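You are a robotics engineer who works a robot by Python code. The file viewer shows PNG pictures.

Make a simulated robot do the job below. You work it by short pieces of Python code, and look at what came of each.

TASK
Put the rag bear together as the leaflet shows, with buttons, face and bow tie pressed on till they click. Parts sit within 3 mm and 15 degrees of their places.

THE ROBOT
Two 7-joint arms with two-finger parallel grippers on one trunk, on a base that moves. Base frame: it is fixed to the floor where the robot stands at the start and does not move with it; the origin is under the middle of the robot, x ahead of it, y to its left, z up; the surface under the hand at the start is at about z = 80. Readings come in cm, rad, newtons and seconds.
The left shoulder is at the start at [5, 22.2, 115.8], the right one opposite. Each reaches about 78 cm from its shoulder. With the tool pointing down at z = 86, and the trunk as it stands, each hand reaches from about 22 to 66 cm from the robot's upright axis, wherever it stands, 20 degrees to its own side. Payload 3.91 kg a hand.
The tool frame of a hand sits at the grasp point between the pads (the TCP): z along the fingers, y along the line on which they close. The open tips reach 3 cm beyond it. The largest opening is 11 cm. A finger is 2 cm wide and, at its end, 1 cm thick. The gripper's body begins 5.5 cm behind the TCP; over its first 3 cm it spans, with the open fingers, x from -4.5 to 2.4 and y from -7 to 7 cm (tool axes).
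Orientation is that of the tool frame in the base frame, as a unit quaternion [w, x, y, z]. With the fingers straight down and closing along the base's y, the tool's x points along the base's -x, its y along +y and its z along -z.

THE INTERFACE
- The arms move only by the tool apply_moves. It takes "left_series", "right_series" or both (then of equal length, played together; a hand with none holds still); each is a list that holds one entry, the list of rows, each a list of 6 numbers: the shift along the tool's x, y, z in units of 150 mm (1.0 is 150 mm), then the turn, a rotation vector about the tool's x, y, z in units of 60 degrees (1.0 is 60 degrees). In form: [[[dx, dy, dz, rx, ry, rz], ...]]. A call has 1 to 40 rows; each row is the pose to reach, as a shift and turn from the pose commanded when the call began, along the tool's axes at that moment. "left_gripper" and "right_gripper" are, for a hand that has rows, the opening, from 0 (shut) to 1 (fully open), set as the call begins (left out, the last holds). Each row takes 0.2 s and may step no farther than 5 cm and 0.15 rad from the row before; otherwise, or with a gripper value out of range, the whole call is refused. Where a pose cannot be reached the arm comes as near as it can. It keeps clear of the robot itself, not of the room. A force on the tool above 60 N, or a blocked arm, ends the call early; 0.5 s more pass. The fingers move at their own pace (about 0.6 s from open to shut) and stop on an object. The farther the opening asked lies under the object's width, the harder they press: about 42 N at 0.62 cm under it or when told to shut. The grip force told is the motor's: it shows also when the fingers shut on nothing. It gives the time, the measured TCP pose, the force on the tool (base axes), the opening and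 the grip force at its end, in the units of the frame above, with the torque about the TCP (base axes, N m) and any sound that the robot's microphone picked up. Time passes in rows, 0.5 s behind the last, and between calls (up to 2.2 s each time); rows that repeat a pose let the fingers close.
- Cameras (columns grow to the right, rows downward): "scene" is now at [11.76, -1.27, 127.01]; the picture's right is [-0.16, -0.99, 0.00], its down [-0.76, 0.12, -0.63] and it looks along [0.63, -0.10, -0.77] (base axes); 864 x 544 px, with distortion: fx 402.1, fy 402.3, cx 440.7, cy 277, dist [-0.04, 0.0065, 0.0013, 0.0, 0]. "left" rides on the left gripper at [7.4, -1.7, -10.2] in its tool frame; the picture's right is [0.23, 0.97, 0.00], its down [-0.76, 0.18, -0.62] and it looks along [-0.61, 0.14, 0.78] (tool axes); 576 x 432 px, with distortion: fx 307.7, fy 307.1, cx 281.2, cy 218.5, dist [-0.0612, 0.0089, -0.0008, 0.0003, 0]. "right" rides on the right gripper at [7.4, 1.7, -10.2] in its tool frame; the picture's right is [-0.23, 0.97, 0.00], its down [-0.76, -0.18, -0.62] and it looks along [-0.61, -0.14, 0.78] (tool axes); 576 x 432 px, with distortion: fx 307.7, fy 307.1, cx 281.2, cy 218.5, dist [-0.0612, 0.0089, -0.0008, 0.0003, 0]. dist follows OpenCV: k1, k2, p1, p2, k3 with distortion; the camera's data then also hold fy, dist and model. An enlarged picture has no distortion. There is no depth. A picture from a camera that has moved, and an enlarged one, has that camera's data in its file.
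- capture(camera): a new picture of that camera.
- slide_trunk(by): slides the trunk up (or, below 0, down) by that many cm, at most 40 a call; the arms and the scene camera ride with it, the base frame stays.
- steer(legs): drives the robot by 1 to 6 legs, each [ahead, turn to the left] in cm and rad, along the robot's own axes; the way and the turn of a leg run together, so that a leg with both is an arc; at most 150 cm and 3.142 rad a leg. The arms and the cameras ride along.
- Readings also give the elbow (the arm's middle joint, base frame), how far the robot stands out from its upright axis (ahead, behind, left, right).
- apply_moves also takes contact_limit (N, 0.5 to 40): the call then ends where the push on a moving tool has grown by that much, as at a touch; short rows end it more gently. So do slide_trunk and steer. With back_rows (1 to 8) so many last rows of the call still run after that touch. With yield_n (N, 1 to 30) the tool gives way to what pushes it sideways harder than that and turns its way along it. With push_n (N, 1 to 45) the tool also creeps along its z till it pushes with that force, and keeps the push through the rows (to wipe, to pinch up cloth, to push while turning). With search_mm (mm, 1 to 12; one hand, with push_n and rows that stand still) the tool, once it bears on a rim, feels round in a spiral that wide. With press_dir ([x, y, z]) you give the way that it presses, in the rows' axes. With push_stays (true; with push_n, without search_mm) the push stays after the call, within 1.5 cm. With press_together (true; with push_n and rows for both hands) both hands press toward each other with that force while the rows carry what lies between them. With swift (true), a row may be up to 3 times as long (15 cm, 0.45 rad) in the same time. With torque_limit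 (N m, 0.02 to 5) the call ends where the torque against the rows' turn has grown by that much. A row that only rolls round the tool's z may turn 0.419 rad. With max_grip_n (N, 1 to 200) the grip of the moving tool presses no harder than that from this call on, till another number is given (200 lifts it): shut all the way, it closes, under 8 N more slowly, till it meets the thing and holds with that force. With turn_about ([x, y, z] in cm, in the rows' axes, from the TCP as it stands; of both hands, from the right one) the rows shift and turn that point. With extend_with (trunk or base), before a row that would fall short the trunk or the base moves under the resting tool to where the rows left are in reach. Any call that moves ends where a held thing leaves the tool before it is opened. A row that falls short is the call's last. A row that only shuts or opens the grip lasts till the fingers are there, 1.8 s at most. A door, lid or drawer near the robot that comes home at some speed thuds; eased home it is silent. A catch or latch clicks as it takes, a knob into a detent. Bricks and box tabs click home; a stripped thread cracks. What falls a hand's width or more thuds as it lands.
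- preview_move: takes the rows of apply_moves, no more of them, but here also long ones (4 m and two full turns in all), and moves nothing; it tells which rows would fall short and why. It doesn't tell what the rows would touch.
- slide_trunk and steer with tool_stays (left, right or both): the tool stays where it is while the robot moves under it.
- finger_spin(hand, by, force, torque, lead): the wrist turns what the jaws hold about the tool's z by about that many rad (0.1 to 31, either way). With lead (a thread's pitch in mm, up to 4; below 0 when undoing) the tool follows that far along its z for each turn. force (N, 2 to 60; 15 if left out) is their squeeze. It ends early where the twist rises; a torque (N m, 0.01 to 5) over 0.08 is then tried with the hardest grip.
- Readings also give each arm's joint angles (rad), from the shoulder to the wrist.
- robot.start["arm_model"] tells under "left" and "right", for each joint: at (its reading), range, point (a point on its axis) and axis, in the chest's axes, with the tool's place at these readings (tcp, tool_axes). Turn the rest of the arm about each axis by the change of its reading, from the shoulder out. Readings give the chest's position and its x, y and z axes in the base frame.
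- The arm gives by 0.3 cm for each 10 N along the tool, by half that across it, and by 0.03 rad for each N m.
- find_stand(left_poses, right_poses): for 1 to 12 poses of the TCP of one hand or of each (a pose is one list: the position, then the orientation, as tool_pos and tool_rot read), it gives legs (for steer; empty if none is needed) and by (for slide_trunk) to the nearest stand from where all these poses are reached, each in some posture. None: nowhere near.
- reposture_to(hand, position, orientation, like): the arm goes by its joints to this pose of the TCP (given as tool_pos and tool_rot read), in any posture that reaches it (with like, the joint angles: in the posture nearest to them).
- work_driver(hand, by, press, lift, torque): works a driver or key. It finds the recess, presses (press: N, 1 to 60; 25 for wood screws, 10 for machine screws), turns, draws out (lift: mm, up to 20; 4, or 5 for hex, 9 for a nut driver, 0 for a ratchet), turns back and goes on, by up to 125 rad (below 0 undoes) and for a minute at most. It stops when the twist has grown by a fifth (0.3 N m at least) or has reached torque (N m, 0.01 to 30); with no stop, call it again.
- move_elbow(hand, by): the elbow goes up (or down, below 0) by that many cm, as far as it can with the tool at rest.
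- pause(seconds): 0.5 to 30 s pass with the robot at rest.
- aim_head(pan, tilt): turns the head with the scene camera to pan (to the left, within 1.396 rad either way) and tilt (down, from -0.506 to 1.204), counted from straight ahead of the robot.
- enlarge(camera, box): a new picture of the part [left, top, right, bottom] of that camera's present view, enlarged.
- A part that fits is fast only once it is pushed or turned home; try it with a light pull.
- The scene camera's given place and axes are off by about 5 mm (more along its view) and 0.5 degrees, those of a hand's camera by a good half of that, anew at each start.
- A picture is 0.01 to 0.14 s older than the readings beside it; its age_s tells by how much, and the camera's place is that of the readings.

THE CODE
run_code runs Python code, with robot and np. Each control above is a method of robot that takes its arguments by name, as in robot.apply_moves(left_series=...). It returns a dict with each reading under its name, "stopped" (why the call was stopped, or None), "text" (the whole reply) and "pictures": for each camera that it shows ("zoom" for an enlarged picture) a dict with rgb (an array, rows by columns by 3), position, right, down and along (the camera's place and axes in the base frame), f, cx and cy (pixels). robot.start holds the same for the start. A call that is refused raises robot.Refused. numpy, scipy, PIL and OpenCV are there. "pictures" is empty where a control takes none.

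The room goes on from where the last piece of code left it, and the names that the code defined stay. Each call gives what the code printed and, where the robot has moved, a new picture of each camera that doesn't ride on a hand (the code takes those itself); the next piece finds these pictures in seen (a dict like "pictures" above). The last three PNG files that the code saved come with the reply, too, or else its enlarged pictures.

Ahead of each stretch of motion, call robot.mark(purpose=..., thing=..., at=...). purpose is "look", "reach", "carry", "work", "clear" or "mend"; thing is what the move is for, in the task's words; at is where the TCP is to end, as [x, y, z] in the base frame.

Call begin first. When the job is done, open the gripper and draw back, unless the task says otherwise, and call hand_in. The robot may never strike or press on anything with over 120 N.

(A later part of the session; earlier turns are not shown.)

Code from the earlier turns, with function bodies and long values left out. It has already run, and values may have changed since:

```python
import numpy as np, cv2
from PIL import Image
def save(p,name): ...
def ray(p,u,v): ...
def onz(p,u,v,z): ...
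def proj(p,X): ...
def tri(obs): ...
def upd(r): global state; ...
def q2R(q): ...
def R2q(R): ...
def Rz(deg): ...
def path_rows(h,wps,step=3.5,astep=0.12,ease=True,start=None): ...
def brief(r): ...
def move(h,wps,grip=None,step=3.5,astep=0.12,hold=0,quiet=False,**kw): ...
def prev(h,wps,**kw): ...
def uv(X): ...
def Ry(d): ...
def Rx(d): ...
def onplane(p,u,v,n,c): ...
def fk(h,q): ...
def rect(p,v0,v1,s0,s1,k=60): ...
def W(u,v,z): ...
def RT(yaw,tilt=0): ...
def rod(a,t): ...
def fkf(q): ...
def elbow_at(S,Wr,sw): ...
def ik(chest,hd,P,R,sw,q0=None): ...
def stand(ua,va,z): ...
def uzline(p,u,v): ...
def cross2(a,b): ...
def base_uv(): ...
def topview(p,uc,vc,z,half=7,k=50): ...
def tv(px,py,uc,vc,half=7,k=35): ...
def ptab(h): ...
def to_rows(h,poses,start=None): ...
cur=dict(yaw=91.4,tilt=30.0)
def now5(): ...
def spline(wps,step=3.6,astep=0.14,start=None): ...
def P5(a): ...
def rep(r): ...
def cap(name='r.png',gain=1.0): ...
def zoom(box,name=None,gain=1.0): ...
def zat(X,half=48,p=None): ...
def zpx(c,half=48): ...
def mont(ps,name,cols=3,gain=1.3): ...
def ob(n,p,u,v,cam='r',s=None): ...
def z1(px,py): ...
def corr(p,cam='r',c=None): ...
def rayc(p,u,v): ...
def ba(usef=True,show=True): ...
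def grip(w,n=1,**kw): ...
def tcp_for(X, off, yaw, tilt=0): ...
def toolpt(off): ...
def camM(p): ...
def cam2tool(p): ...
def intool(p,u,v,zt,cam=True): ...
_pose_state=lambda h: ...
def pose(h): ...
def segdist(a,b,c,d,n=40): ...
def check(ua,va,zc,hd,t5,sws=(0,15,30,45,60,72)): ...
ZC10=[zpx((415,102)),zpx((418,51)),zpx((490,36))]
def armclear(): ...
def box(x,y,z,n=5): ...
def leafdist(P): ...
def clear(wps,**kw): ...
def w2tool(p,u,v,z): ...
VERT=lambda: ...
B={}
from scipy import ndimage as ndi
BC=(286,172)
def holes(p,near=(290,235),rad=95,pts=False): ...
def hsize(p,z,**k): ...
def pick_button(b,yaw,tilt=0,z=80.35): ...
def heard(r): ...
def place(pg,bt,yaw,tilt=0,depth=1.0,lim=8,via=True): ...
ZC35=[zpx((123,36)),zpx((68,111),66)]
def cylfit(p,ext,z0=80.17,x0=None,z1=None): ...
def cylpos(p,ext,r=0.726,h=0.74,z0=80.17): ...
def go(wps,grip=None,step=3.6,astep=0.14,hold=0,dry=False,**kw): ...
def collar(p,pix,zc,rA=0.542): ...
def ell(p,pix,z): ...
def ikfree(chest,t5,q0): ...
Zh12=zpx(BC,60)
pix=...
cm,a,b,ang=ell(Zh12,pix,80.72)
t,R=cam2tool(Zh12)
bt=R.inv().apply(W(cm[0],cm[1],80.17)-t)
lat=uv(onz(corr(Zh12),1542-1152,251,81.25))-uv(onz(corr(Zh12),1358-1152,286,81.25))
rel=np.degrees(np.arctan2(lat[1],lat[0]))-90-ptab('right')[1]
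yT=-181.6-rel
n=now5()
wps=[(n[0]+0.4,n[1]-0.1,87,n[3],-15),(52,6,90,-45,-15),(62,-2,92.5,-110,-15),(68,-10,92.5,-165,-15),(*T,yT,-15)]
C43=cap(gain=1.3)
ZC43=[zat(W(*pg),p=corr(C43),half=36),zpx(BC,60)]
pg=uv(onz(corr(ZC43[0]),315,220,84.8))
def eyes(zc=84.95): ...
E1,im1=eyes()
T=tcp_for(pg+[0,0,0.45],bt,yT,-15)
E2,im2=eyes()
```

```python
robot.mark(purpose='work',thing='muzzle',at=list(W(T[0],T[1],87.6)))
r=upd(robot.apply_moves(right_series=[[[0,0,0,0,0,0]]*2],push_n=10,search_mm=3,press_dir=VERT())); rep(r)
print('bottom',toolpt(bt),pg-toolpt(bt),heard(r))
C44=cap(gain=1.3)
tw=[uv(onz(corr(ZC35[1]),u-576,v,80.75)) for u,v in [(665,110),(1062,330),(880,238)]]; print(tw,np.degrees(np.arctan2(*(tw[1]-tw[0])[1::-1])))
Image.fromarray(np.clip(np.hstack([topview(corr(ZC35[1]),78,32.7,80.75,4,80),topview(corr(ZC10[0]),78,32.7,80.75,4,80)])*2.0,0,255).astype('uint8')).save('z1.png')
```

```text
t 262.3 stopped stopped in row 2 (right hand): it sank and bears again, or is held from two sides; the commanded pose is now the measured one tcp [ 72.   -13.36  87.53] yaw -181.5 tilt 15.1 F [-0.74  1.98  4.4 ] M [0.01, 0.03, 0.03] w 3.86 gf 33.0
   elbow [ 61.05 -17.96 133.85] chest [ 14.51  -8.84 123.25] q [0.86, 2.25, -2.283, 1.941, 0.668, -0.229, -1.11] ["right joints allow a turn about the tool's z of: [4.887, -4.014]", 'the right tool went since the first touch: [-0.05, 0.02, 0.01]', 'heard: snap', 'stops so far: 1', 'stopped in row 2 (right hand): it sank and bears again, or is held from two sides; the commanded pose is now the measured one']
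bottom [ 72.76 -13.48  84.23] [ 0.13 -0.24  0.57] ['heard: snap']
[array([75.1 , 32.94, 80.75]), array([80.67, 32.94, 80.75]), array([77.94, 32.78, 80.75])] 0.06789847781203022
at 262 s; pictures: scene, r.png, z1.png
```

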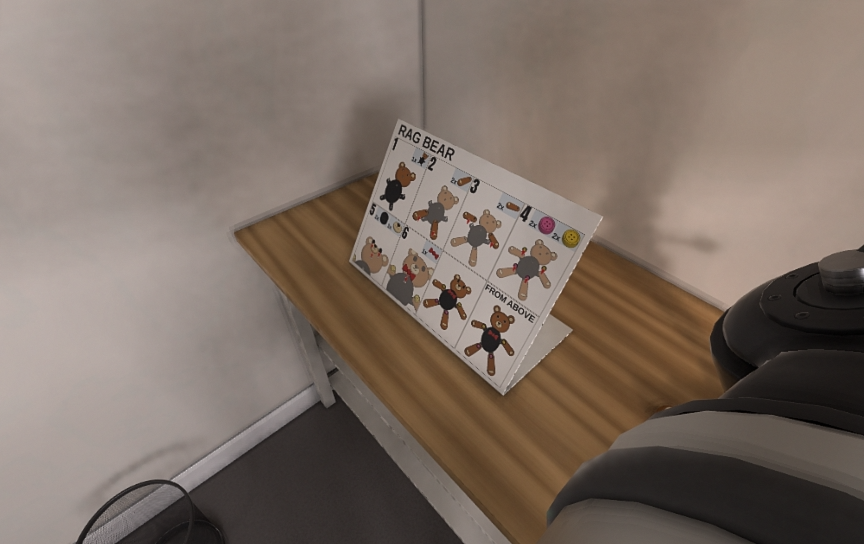

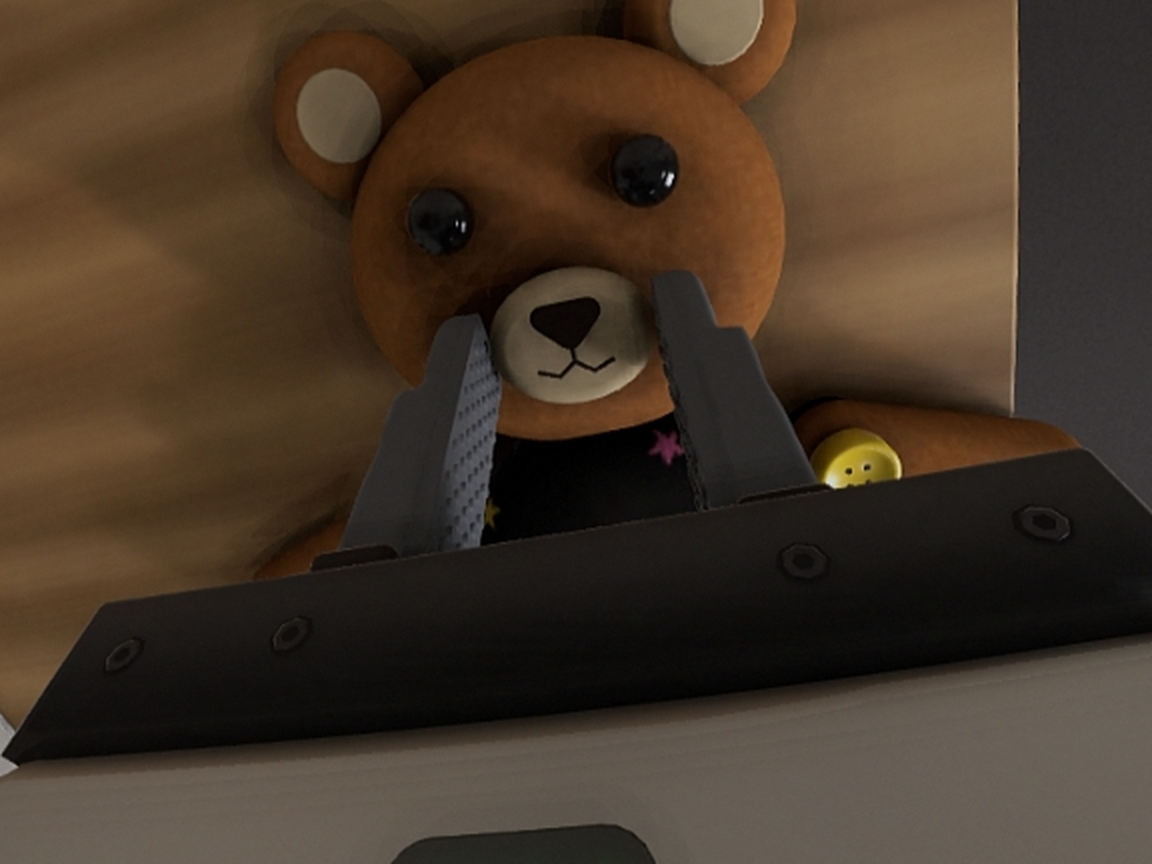

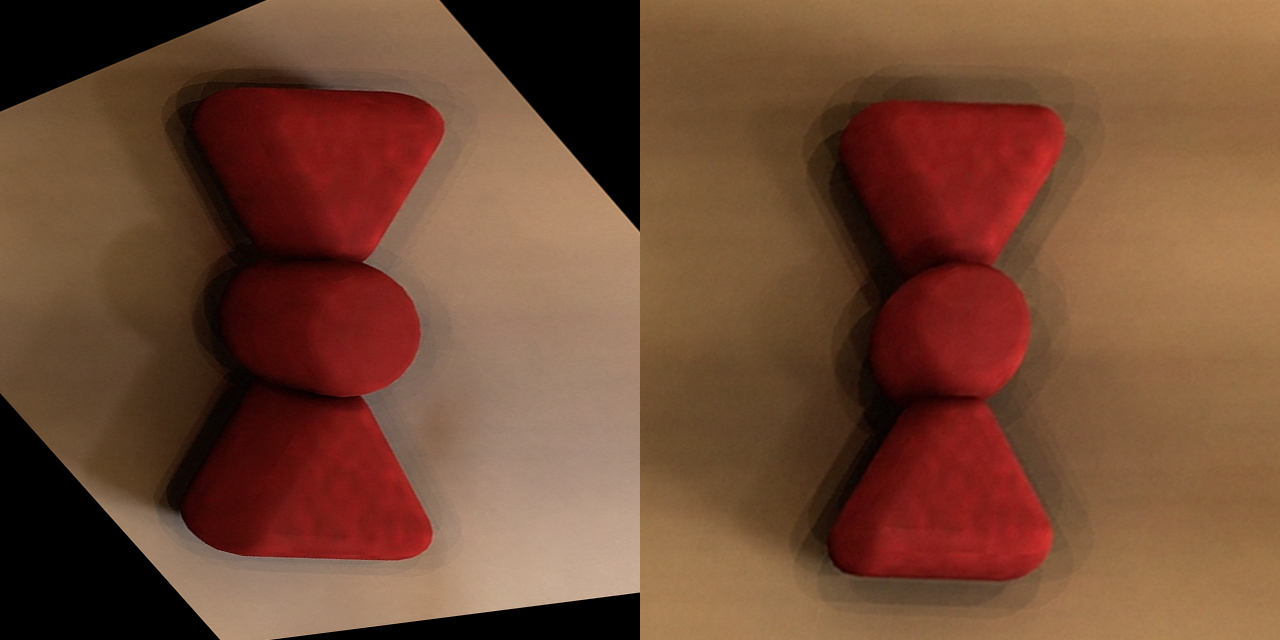

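```python
robot.mark(purpose='clear',thing='muzzle',at=list(W(72,-13,91.5)))
r=grip(5.2); n=now5()
robot.mark(purpose='reach',thing='bow tie',at=list(W(77.9,32.85,83.4)))
wps=[(n[0]-0.2,n[1],91,n[3],-15),(76,-7,96,-140,-7),(80,1,99,-92,0)]
clear(wps); r=go(wps); armclear(); print(base_uv())
```

```text
t 263.3 stopped None tcp [ 72.13 -13.44  87.61] yaw -181.4 tilt 15.1 F [0.21 0.78 0.8 ] M [0.0, 0.02, 0.01] w 5.25 gf 0.0
   elbow [ 61.06 -17.94 133.82] chest [ 14.57  -8.86 123.26] q [0.857, 2.248, -2.279, 1.943, 0.668, -0.234, -1.108] ["right joints allow a turn about the tool's z of: [4.887, -4.014]", 'stops so far: 1']
clearance leaflet 16.4 wall 9.0
t 266.7 stopped None tcp [80.04  0.91 99.09] yaw -91.8 tilt 0.1 F [ 0.14  0.24 -0.6 ] M [0.02, 0.06, 0.02] w 5.25 gf 0.1
   elbow [ 61.23  -0.61 140.02] chest [ 14.56  -8.87 123.23] q [-0.182, 2.239, -1.393, 1.583, 0.072, 0.644, -1.484] ["right joints allow a turn about the tool's z of: [5.061, -2.269]", 'stops so far: 1']
   clear to leaflet top: fore 26.0 upper 36.2 hand 23.3
(array([14.91, -8.96]), np.float64(90.34395005970325))
at 267 s; pictures: scene
```

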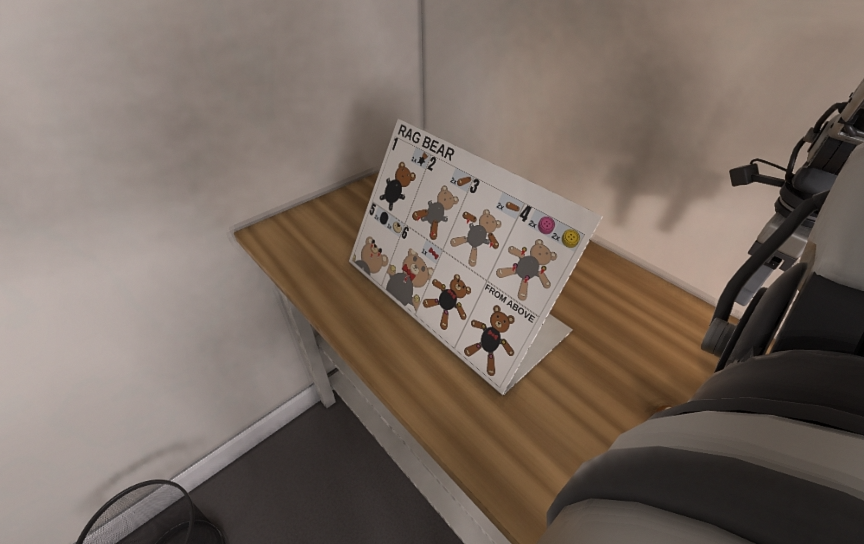

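```python
h0=base_uv()[1]
r=upd(robot.steer(legs=[[26,0]])); cur['yaw']+=base_uv()[1]-h0; rep(r); print(base_uv()); armclear()
assert not r['stopped']
tc=np.array([77.9,32.85])
wps=[(78.5,31.5,92,-91.7,0),(tc[0],tc[1],87,-91.7,0)]
clear(wps+[(*tc,83.4,-91.7,0)]); go(wps+[(*tc,83.4,-91.7,0)],dry=True,step=0.6)
r=go(wps,step=3,grip=7.3/11,hold=1); armclear(); C45=cap(gain=1.3)
Zk=zat(W(*tc,80.7),p=corr(C45),half=72)
Image.fromarray(np.clip(topview(corr(Zk),tc[0],tc[1],80.6,4,100)*2.0,0,255).astype('uint8')).save('z1.png')
```

```text
t 268.8 stopped None tcp [80.04 26.18 99.02] yaw -92.0 tilt 0.1 F [ 0.3  -0.33  0.8 ] M [-0.05, 0.02, -0.01] w 5.25 gf 0.1
   elbow [ 61.23  24.55 139.9 ] chest [ 14.43  16.34 123.38] q [-0.182, 2.239, -1.393, 1.583, 0.073, 0.644, -1.482] ['stops so far: 1']
(array([14.23, 16.32]), np.float64(90.05747116213784))
   clear to leaflet top: fore 18.8 upper 29.8 hand 14.9
clearance leaflet 8.1 wall 10.5
31 every row is in reach
t 271.0 stopped None tcp [77.73 32.73 87.03] yaw -91.9 tilt 0.2 F [ 0.75  0.3  -1.  ] M [-0.02, 0.04, -0.02] w 7.35 gf 0.1
   elbow [ 64.75  28.29 131.32] chest [ 14.43  16.34 123.38] q [-0.593, 1.981, -0.897, 1.47, -0.082, 0.438, -1.208] ["right joints allow a turn about the tool's z of: [4.887, -2.269]", 'stops so far: 1']
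   clear to leaflet top: fore 11.0 upper 24.0 hand 12.7
at 271 s; pictures: scene, r.png, z1.png
```

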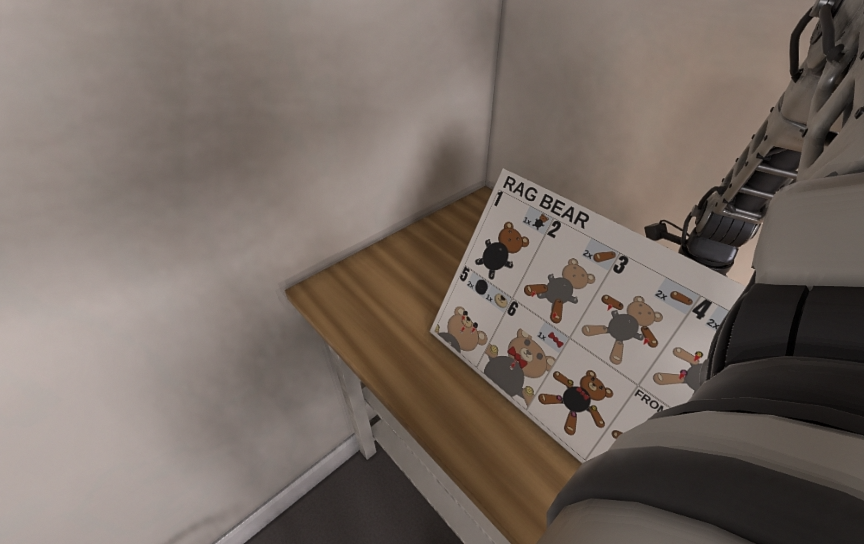

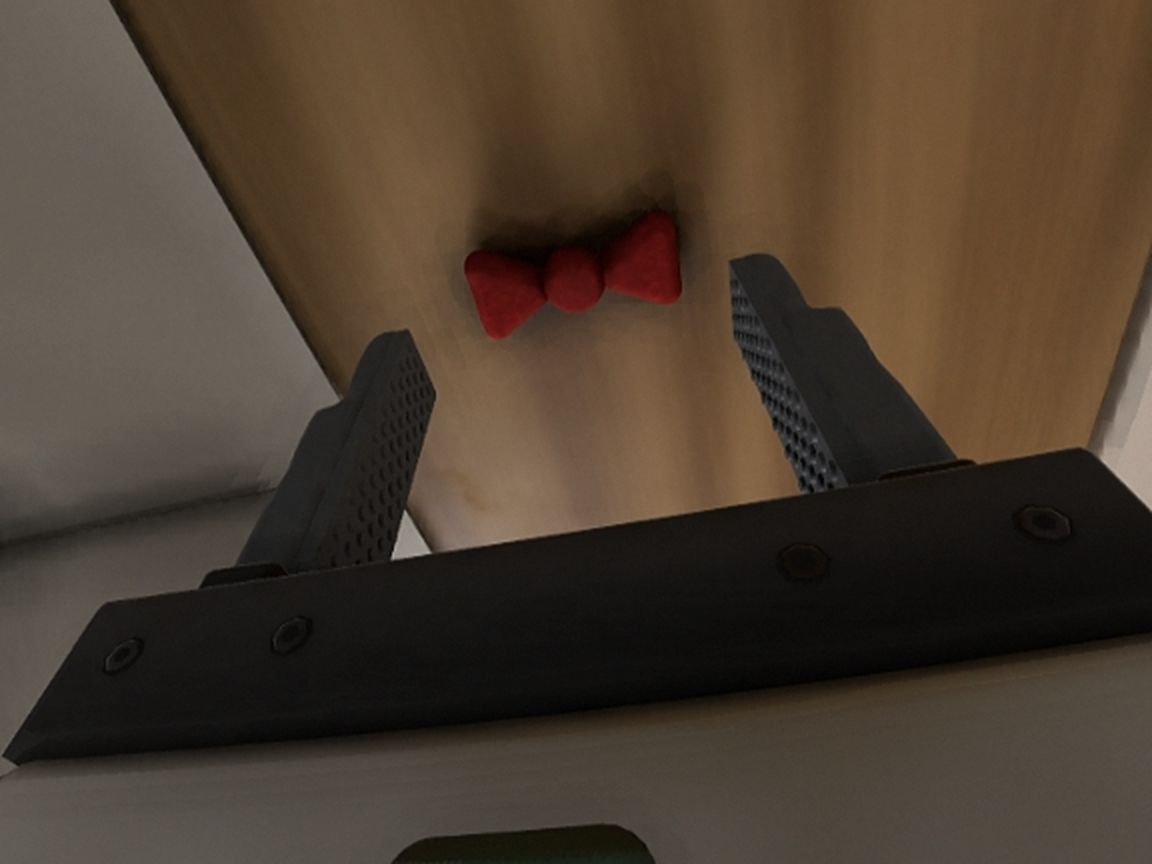

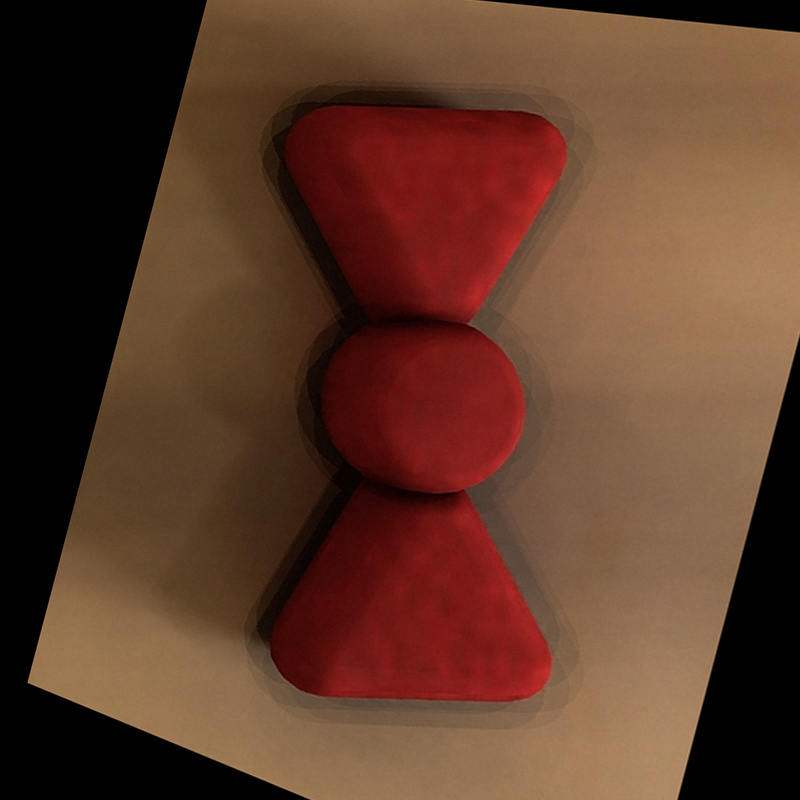

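```python
tc=np.array([77.87,32.68])
r=go([(*tc,85,-91.8,0),(*tc,83.33,-91.8,0)],step=0.6,contact_limit=4); armclear()
Zpre=zpx(BC,96)
if not r['stopped']: r=grip(0,max_grip_n=30)
Zh13=zpx(BC,96)
Image.fromarray(np.clip(np.hstack([topview(corr(Z),tc[0],tc[1],80.6,4,100) for Z in (Zpre,Zh13)])*2.0,0,255).astype('uint8')).save('z1.png'); mont([Zh13],'z2.png',cols=1,gain=1.8)
```

```text
t 273.0 stopped None tcp [77.98 32.61 83.24] yaw -91.5 tilt 0.1 F [-0.15  0.17 -0.5 ] M [0.05, 0.0, 0.02] w 7.35 gf 0.1
   elbow [ 65.51  27.7  127.7 ] chest [ 14.44  16.34 123.38] q [-0.757, 1.871, -0.714, 1.375, -0.18, 0.419, -1.15] ["right joints allow a turn about the tool's z of: [4.712, -2.269]", 'stops so far: 1']
   clear to leaflet top: fore 9.7 upper 20.9 hand 13.6
t 274.3 stopped None tcp [77.95 32.59 83.22] yaw -91.5 tilt 0.1 F [ 0.36  0.2  -0.3 ] M [-0.02, -0.02, 0.0] w 5.62 gf 24.9
   elbow [ 65.51  27.7  127.7 ] chest [ 14.43  16.34 123.38] q [-0.757, 1.871, -0.714, 1.375, -0.182, 0.417, -1.15] ["right joints allow a turn about the tool's z of: [4.712, -2.269]", 'stops so far: 1']
at 274 s; pictures: scene, z1.png, z2.png
```

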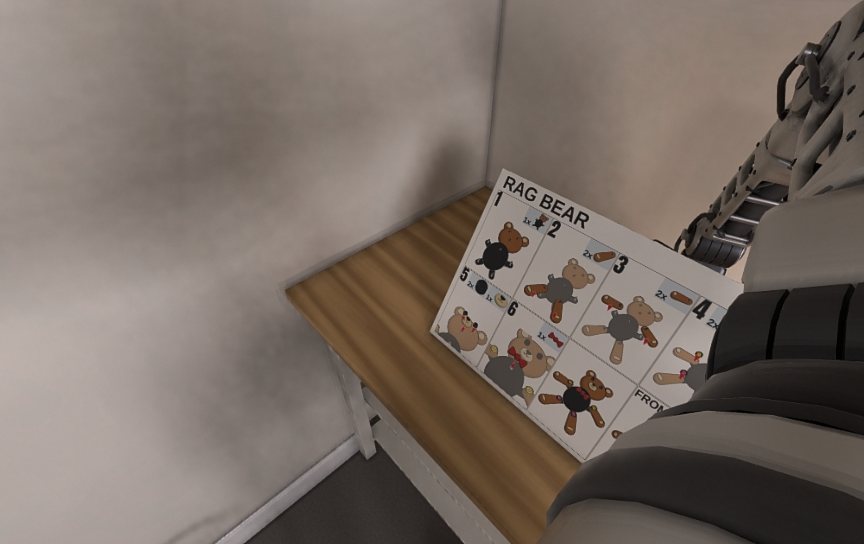

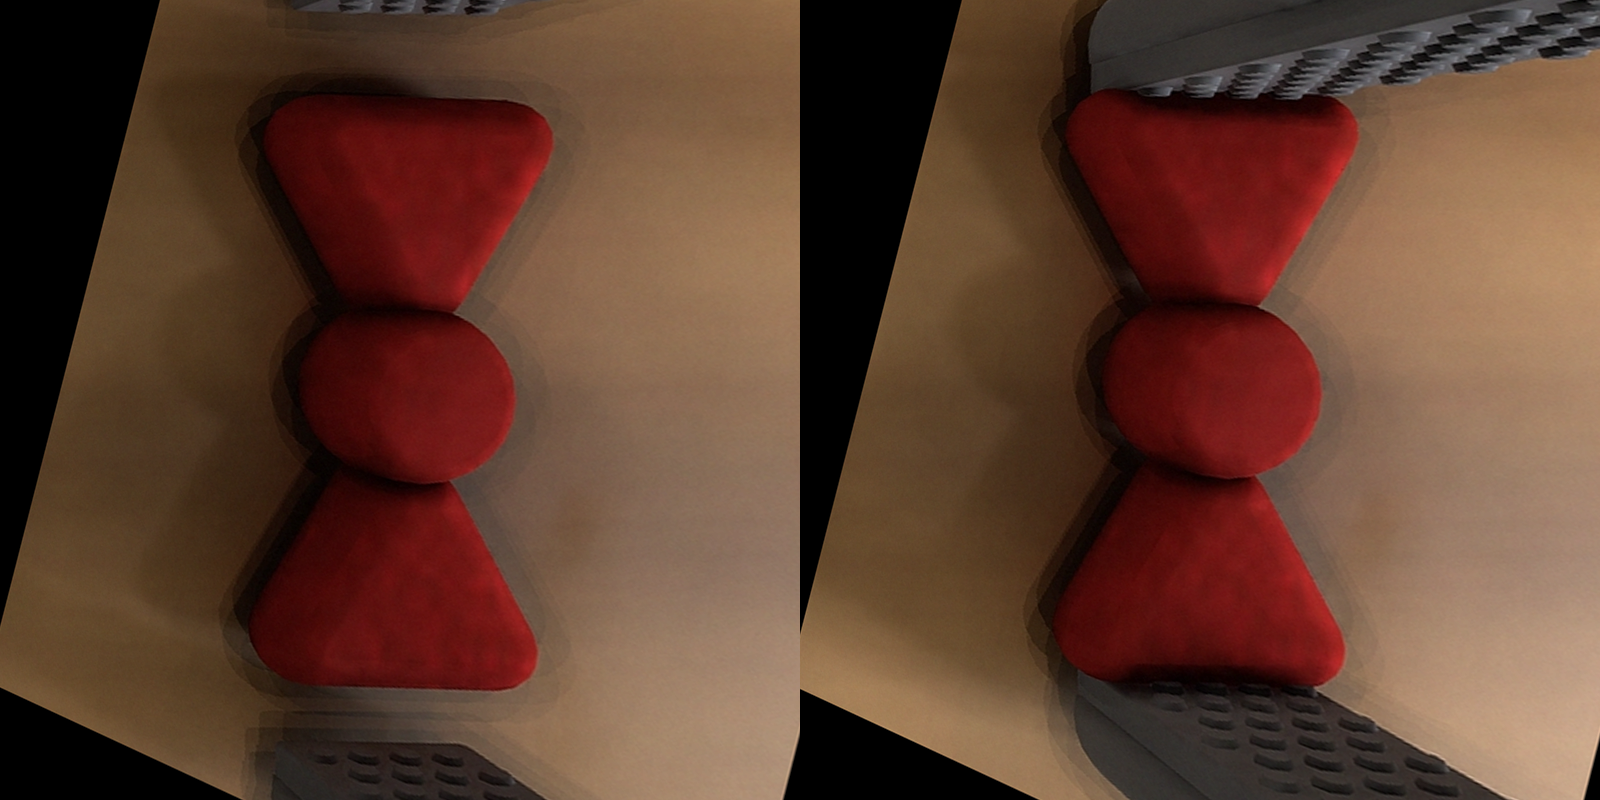

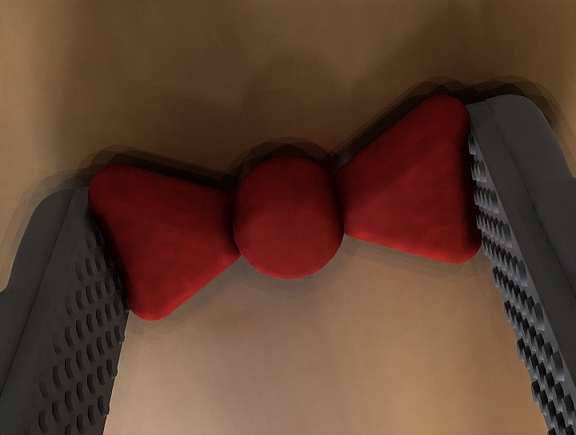

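```python
t,R=cam2tool(Zh13); bt=R.inv().apply(W(77.99,32.59,80.15)-t); print(bt)
robot.mark(purpose='carry',thing='bow tie',at=list(W(66.1,-13.6,87.6)))
n=now5()
wps=[(n[0]+0.2,n[1]-0.3,87,n[3],0),(79.5,28,94,-100,0),(80,22,99,-115,0)]
clear(wps); r=go(wps); armclear(); Zc1=zpx(BC,96)
h0=base_uv()[1]
r=upd(robot.steer(legs=[[-25.2,0]])); cur['yaw']+=base_uv()[1]-h0; rep(r); print(base_uv())
pg=B['tieS']+np.array([-0.03,-0.1,0]); yT=-181.0
wps=[(71,-9,95,-160,0),(pg[0]-1.0,pg[1],91.3,yT,0)]
go(wps+[(pg[0],pg[1],87.4,yT,0)],dry=True); mont([Zh13,Zc1],'z1.png',cols=2,gain=1.8)
```

```text
[-0.01  0.04  3.07]
clearance leaflet 8.2 wall 7.2
t 276.2 stopped None tcp [79.94 22.08 98.99] yaw -114.8 tilt 0.4 F [-0.02 -0.32 -0.6 ] M [0.01, 0.05, 0.01] w 5.62 gf 25.4
   elbow [ 61.19  24.59 139.52] chest [ 14.38  16.44 123.18] q [-0.192, 2.236, -1.52, 1.587, 0.246, 0.663, -1.3] ["right joints allow a turn about the tool's z of: [4.887, -2.618]", 'stops so far: 1']
   clear to leaflet top: fore 18.9 upper 29.6 hand 15.0
t 278.3 stopped None tcp [80.24 -2.59 99.08] yaw -115.0 tilt 0.3 F [ 0.34 -0.12 -0.1 ] M [0.01, 0.01, -0.02] w 5.62 gf 25.5
   elbow [ 61.16   0.21 139.65] chest [ 14.52  -8.52 123.3 ] q [-0.197, 2.234, -1.517, 1.587, 0.248, 0.663, -1.292] ['stops so far: 1']
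(array([14.63, -8.3 ]), np.float64(90.28665428019018))
11 every row is in reach
at 278 s; pictures: scene, z1.png
```

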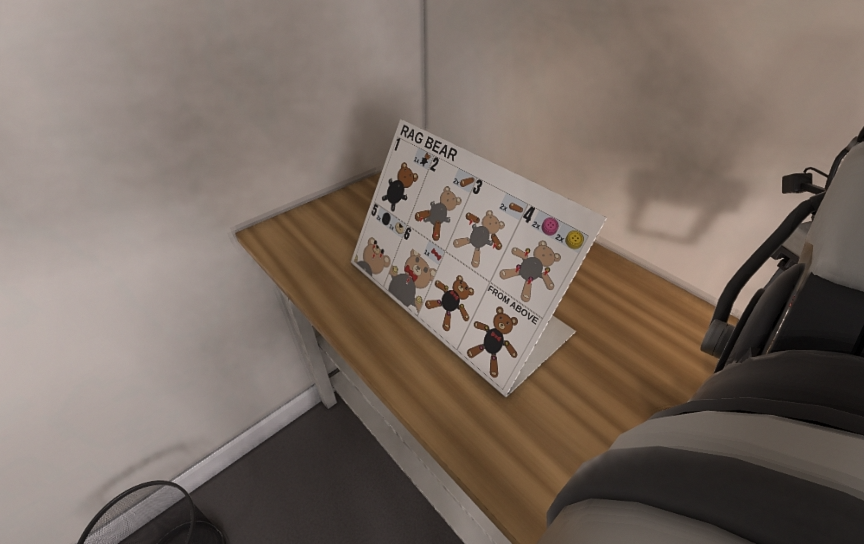

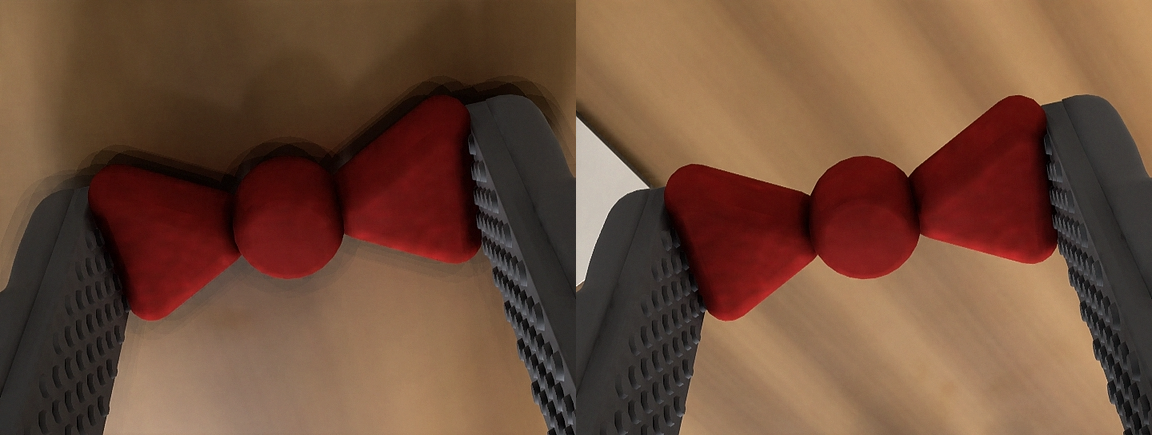

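```python
print(now5(), wps, pg, bt, yT)
r=go(wps,hold=1)
print(now5())
C=cap()
Z=zat(W(*pg),p=corr(C),half=36)
Z2=zat(W(*pg),p=corr(C),half=100)
mont([C,Z,Z2],'z1.png',cols=2)
print(proj(corr(Z),W(*pg)))
```

```text
[  80.24   -2.59   99.08 -114.77    0.  ] [(71, -9, 95, -160, 0), (np.float64(65.11137263161143), np.float64(-13.576738438233999), 91.3, -181.0, 0)] [ 66.11 -13.58  84.9 ] [-0.01  0.04  3.07] -181.0
t 280.8 stopped None tcp [ 64.95 -13.63  91.33] yaw -180.9 tilt 0.5 F [0.07 0.12 0.4 ] M [-0.01, 0.0, -0.01] w 5.62 gf 25.7
   elbow [ 61.31  -9.65 138.31] chest [ 14.52  -8.53 123.3 ] q [0.326, 2.222, -2.094, 2.091, 0.766, 0.14, -1.047] ["right joints allow a turn about the tool's z of: [4.538, -3.84]", 'stops so far: 1']
[  64.95  -13.63   91.33 -181.      0.  ]
Traceback (most recent call last):
  File "code116", line 7, in <module>
    mont([C,Z,Z2],'z1.png',cols=2)
    ~~~~^^^^^^^^^^^^^^^^^^^^^^^^^^
  File "code24", line 12, in mont
    Image.fromarray(np.vstack([np.hstack(ims[i:i+cols]) for i in range(0,len(ims),cols)])).save(name)
                               ~~~~~~~~~^^^^^^^^^^^^^^^
ValueError: all the input array dimensions except for the concatenation axis must match exactly, but along dimension 0, the array at index 0 has size 432 and the array at index 1 has size 435
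at 281 s; pictures: scene, r.png
```

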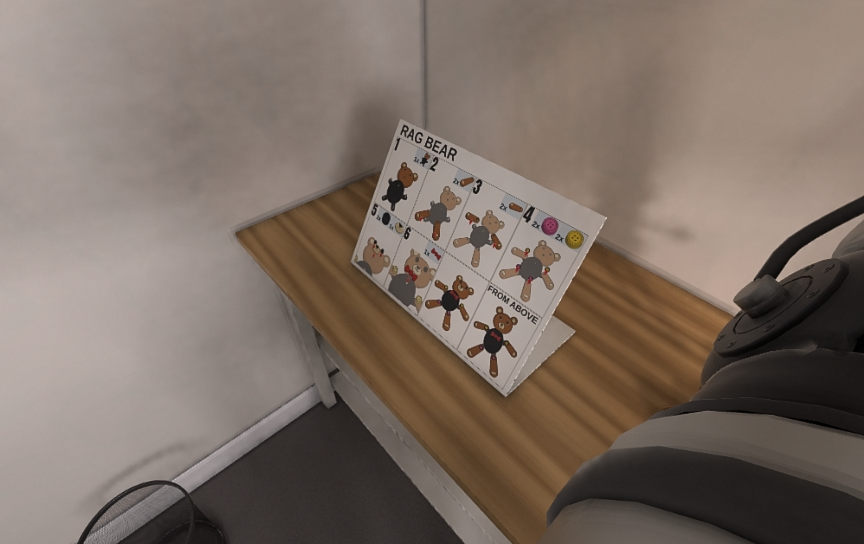

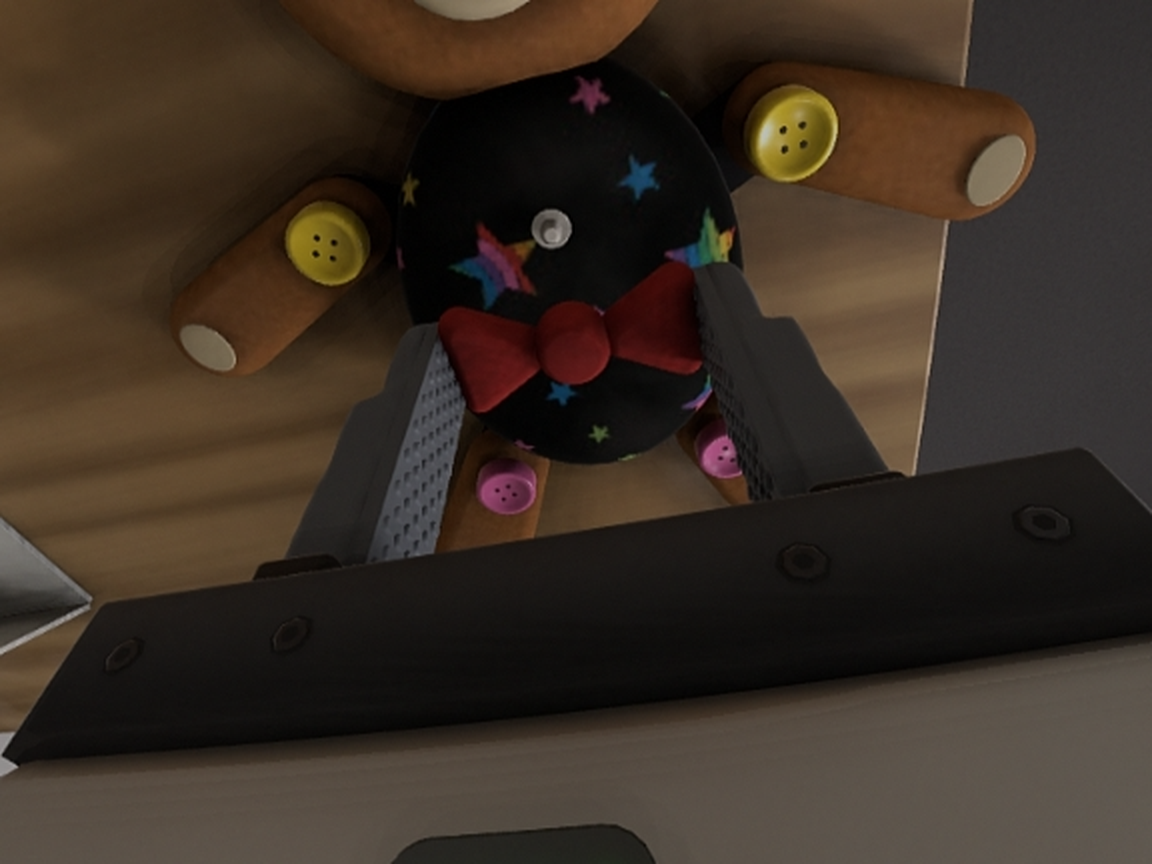

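```python
mont([Z],'z1.png',cols=1)
print(Z['rgb'].shape, proj(corr(Z),W(*pg)))
from PIL import Image
Image.fromarray(Z2['rgb']).save('z2.png')
print(Z2['rgb'].shape, proj(corr(Z2),W(*toolpt(bt))), toolpt(bt))
```

```text
(435, 576, 3) [[287.76 219.14]]
(435, 576, 3) [[309.6  361.61]] [ 64.92 -13.67  88.26]
at 281 s; pictures: z1.png, z2.png
```

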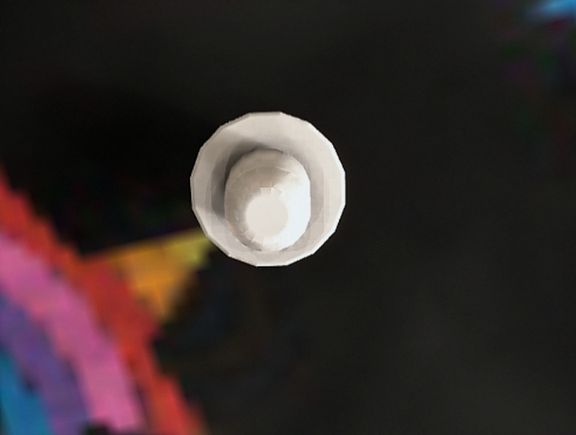

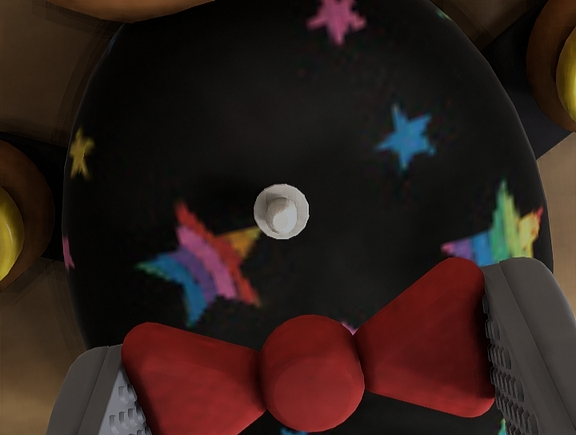

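```python
pg2=uv(onz(corr(Z),267,213,84.9)); print(pg2,pg)
pix=[(191,190),(345,188),(268,112),(270,266),(213,134),(323,134),(323,243),(214,244)]
for zc in (84.0,84.43,84.8):
    Q=np.array([uv(onz(corr(Z),u,v,zc)) for u,v in pix])[:,:2]
    c=Q.mean(0); print(zc,c,np.linalg.norm(Q-c,axis=1).round(3),np.linalg.norm(Q-c,axis=1).mean())
print(uv(corr(Z)['position']))
# triangulate with previous estimate
print(B['tieS'])
im=topview(corr(C),65,-13.6,83.5,16,25)
print(type(im))
```

```text
[ 66.19 -13.45  84.9 ] [ 66.11 -13.58  84.9 ]
84.0 [ 66.02 -13.41] [0.56 0.55 0.55 0.56 0.55 0.56 0.55 0.56] 0.5554102739650633
84.43 [ 66.17 -13.45] [0.54 0.54 0.54 0.55 0.54 0.54 0.54 0.55] 0.5415608137033849
84.8 [ 66.3  -13.49] [0.53 0.52 0.52 0.54 0.53 0.53 0.53 0.54] 0.5296438362689211
[ 72.07 -15.16 101.24]
[ 66.14 -13.48  84.9 ]
<class 'numpy.ndarray'>
at 281 s; pictures: none, as the robot has not moved
```

```python
pg=np.array([66.18,-13.45,84.9])
T=tcp_for(pg+[0,0,0.45],bt,yT,0); print(T)
r=go([(T[0]-0.1,T[1],T[2]+1.2,yT,0),(*T,yT,0)],step=1.2,hold=1)
print('off',pg-toolpt(bt))
Cb=cap()
Zb=zat(W(*pg),p=corr(Cb),half=70)
Image.fromarray(Zb['rgb']).save('z1.png')
print(proj(corr(Zb),W(*pg)),proj(corr(Zb),W(*toolpt(bt))))
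```

```text
[ 66.19 -13.41  88.42]
t 281.8 stopped None tcp [ 66.29 -13.22  88.31] yaw -181.0 tilt 0.3 F [ 0.15 -0.17  1.1 ] M [0.01, 0.0, -0.01] w 5.62 gf 25.9
   elbow [ 62.73  -9.83 135.87] chest [ 14.53  -8.55 123.3 ] q [0.428, 2.133, -2.142, 2.002, 0.778, 0.099, -1.045] ["right joints allow a turn about the tool's z of: [4.538, -3.84]", 'stops so far: 1']
off [-0.12 -0.19 -0.34]
[[286.93 221.09]] [[269.2  229.85]]
at 282 s; pictures: scene, r.png, z1.png
```

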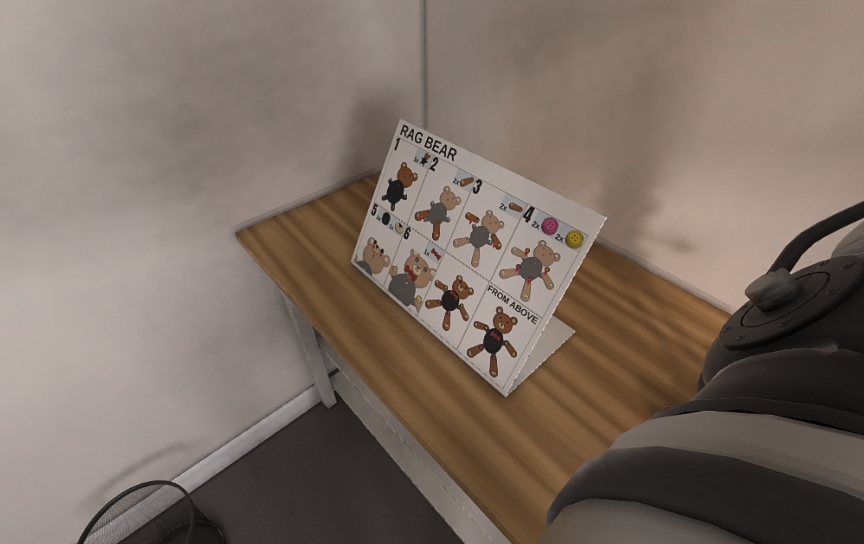

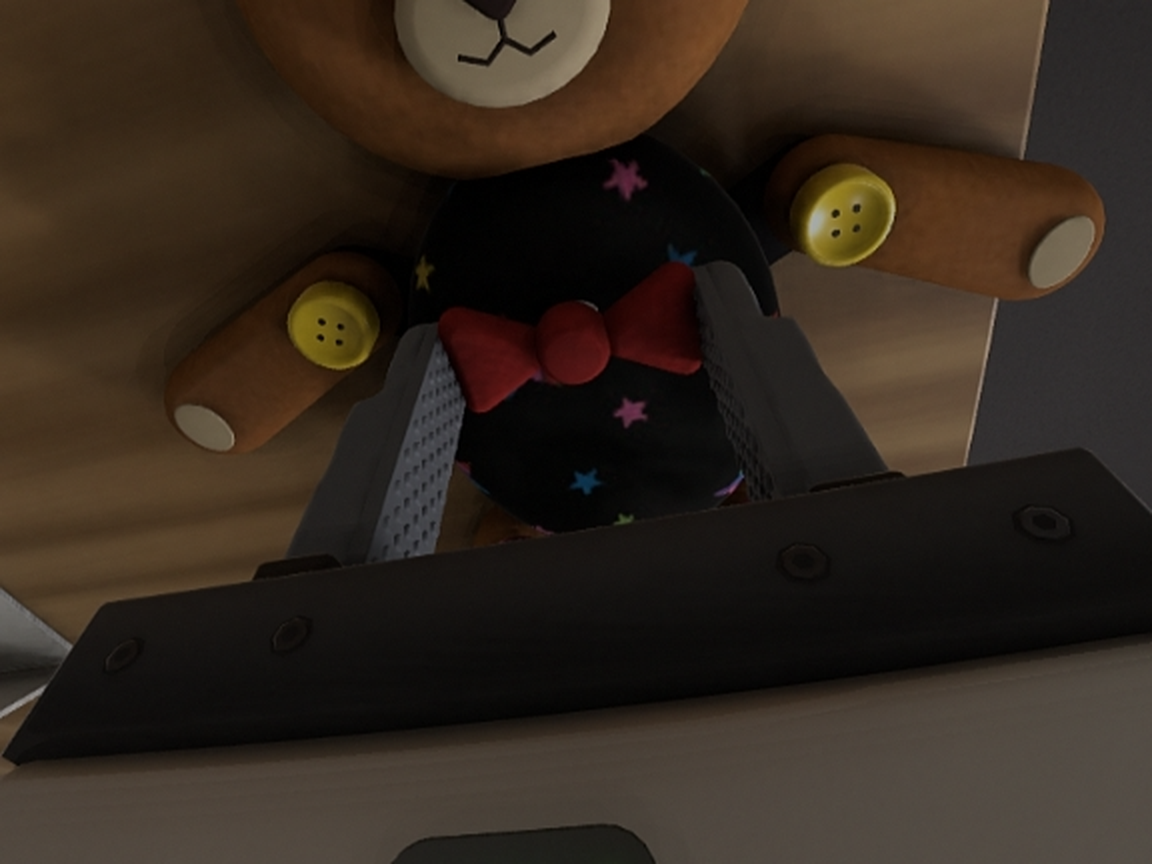

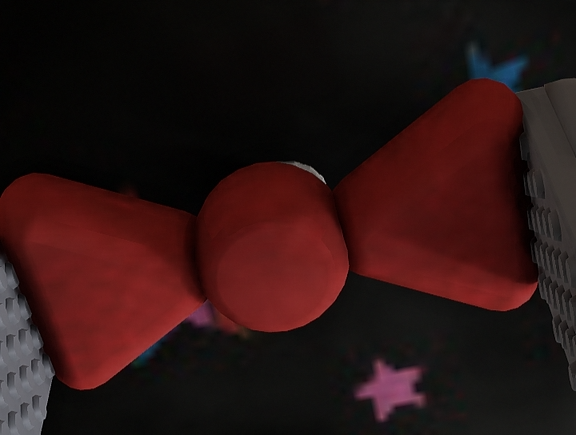

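```python
print(collar(Zb,[(290,161),(303,163),(316,172),(326,184)],84.43), toolpt(bt))
print(now5())
```

```text
(array([ 66.2 , -13.44]), array([-0.  ,  0.01, -0.01,  0.  ])) [ 66.3  -13.26  85.24]
[  66.29  -13.22   88.31 -181.      0.  ]
at 282 s; pictures: none, as the robot has not moved
```

```python
d=np.array([66.19,-13.445])-toolpt(bt)[:2]
n=now5()
r=go([(n[0]+0.8*d[0],n[1]+0.8*d[1],n[2]-0.05,yT,0)],hold=1)
print('off',np.array([66.19,-13.445,84.9])-toolpt(bt))
```

```text
t 283.1 stopped None tcp [ 66.21 -13.29  88.29] yaw -181.1 tilt 0.2 F [-0.39  0.31 -0.6 ] M [-0.01, 0.03, 0.02] w 5.62 gf 25.4
   elbow [ 62.69 -10.65 136.  ] chest [ 14.52  -8.54 123.3 ] q [0.431, 2.131, -2.145, 2.002, 0.778, 0.098, -1.045] ["right joints allow a turn about the tool's z of: [4.538, -3.84]", 'stops so far: 1']
off [-0.02 -0.12 -0.32]
at 283 s; pictures: scene
```

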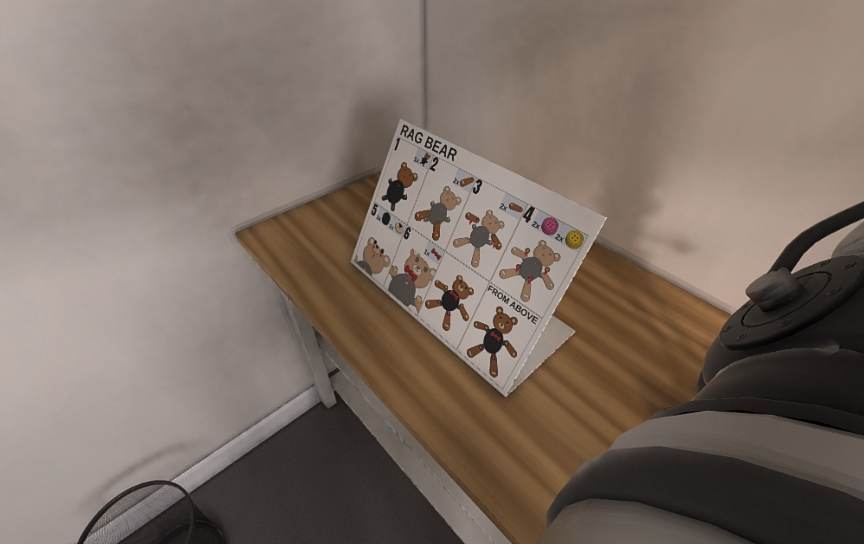

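```python
n=now5()
robot.mark(purpose='work',thing='bow tie',at=[float(x) for x in W(n[0],n[1]-0.1,n[2]-0.8)])
r=upd(robot.apply_moves(right_series=[[[0,0,0,0,0,0]]*2],push_n=10,search_mm=3,press_dir=VERT())); rep(r); heard(r)
print(toolpt(bt))
print(r['text'][:1500])
Cc=cap()
```

```text
t 288.2 stopped stopped in row 2 (right hand): it sank and bears again, or is held from two sides; the commanded pose is now the measured one tcp [ 65.99 -13.29  87.6 ] yaw -181.0 tilt 0.2 F [ 0.98  0.57 -0.5 ] M [-0.12, 0.02, 0.03] w 5.62 gf 25.0
   elbow [ 62.97 -10.88 135.19] chest [ 14.51  -8.56 123.28] q [0.49, 2.124, -2.183, 1.998, 0.77, 0.072, -1.052] ["right joints allow a turn about the tool's z of: [4.538, -4.014]", 'the right tool went since the first touch: [-0.34, 0.17, -0.44]', 'heard: snap', 'stops so far: 1', 'stopped in row 2 (right hand): it sank and bears again, or is held from two sides; the commanded pose is now the measured one']
[ 65.99 -13.32  84.52]
time_s: 288.2
left_tool_pos: [-7.53, 27.43, 116.08]
left_tool_rot: [-0.001, 0.419, 0.908, 0.001]
left_ft_force: [-1.2, -0.1, 0.0]
left_mean force: [0.16, 0.01, 0.01]
left_moment: [0.01, 0.01, 0.0]
left_grip_width: 10.98
left_finger_force: 0.1
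left_joint angles: [1.801, 1.257, -1.381, 2.154, 1.866, -1.868, -1.232]
left_elbow: [-32.3, 15.72, 126.11]
right_tool_pos: [60.31, -29.81, 87.62]
right_tool_rot: [-0.002, 0.99, -0.139, 0.002]
right_ft_force: [1.1, 0.3, -0.5]
right_mean force: [0.55, 0.31, 6.88]
right_moment: [-0.12, 0.02, 0.03]
right_grip_width: 5.62
right_finger_force: 25.0
right_joint angles: [0.49, 2.124, -2.183, 1.998, 0.77, 0.072, -1.052]
right_elbow: [58.01, -26.81, 135.19]
right joints allow a turn about the tool's z of: [4.538, -4.014]
the right tool went since the first touch: [-0.34, 0.17, -0.44]
trunk travel left (down, up): [-47.4, 0.8]
robot x, y, heading: [11.97, -11.85, 1.314]
stands out: [39.6, 29.3, 56.4, 61.4]
chest position: [11.8, -12.02, 123.28]
chest axes: [[0.2531, 0.9675, 0.0], [-0.9675, 0.2531, -0.0001], [-0.0001, 0.0001, 1.0]]
head pan, tilt: [-0.75, 0.749]
heard: snap
stops so far: 1
stopped in row 2 (right hand): it sank and bears again, or is held from two sides; the commanded pose is now the measured one
at 288 s; pictures: scene, r.png
```

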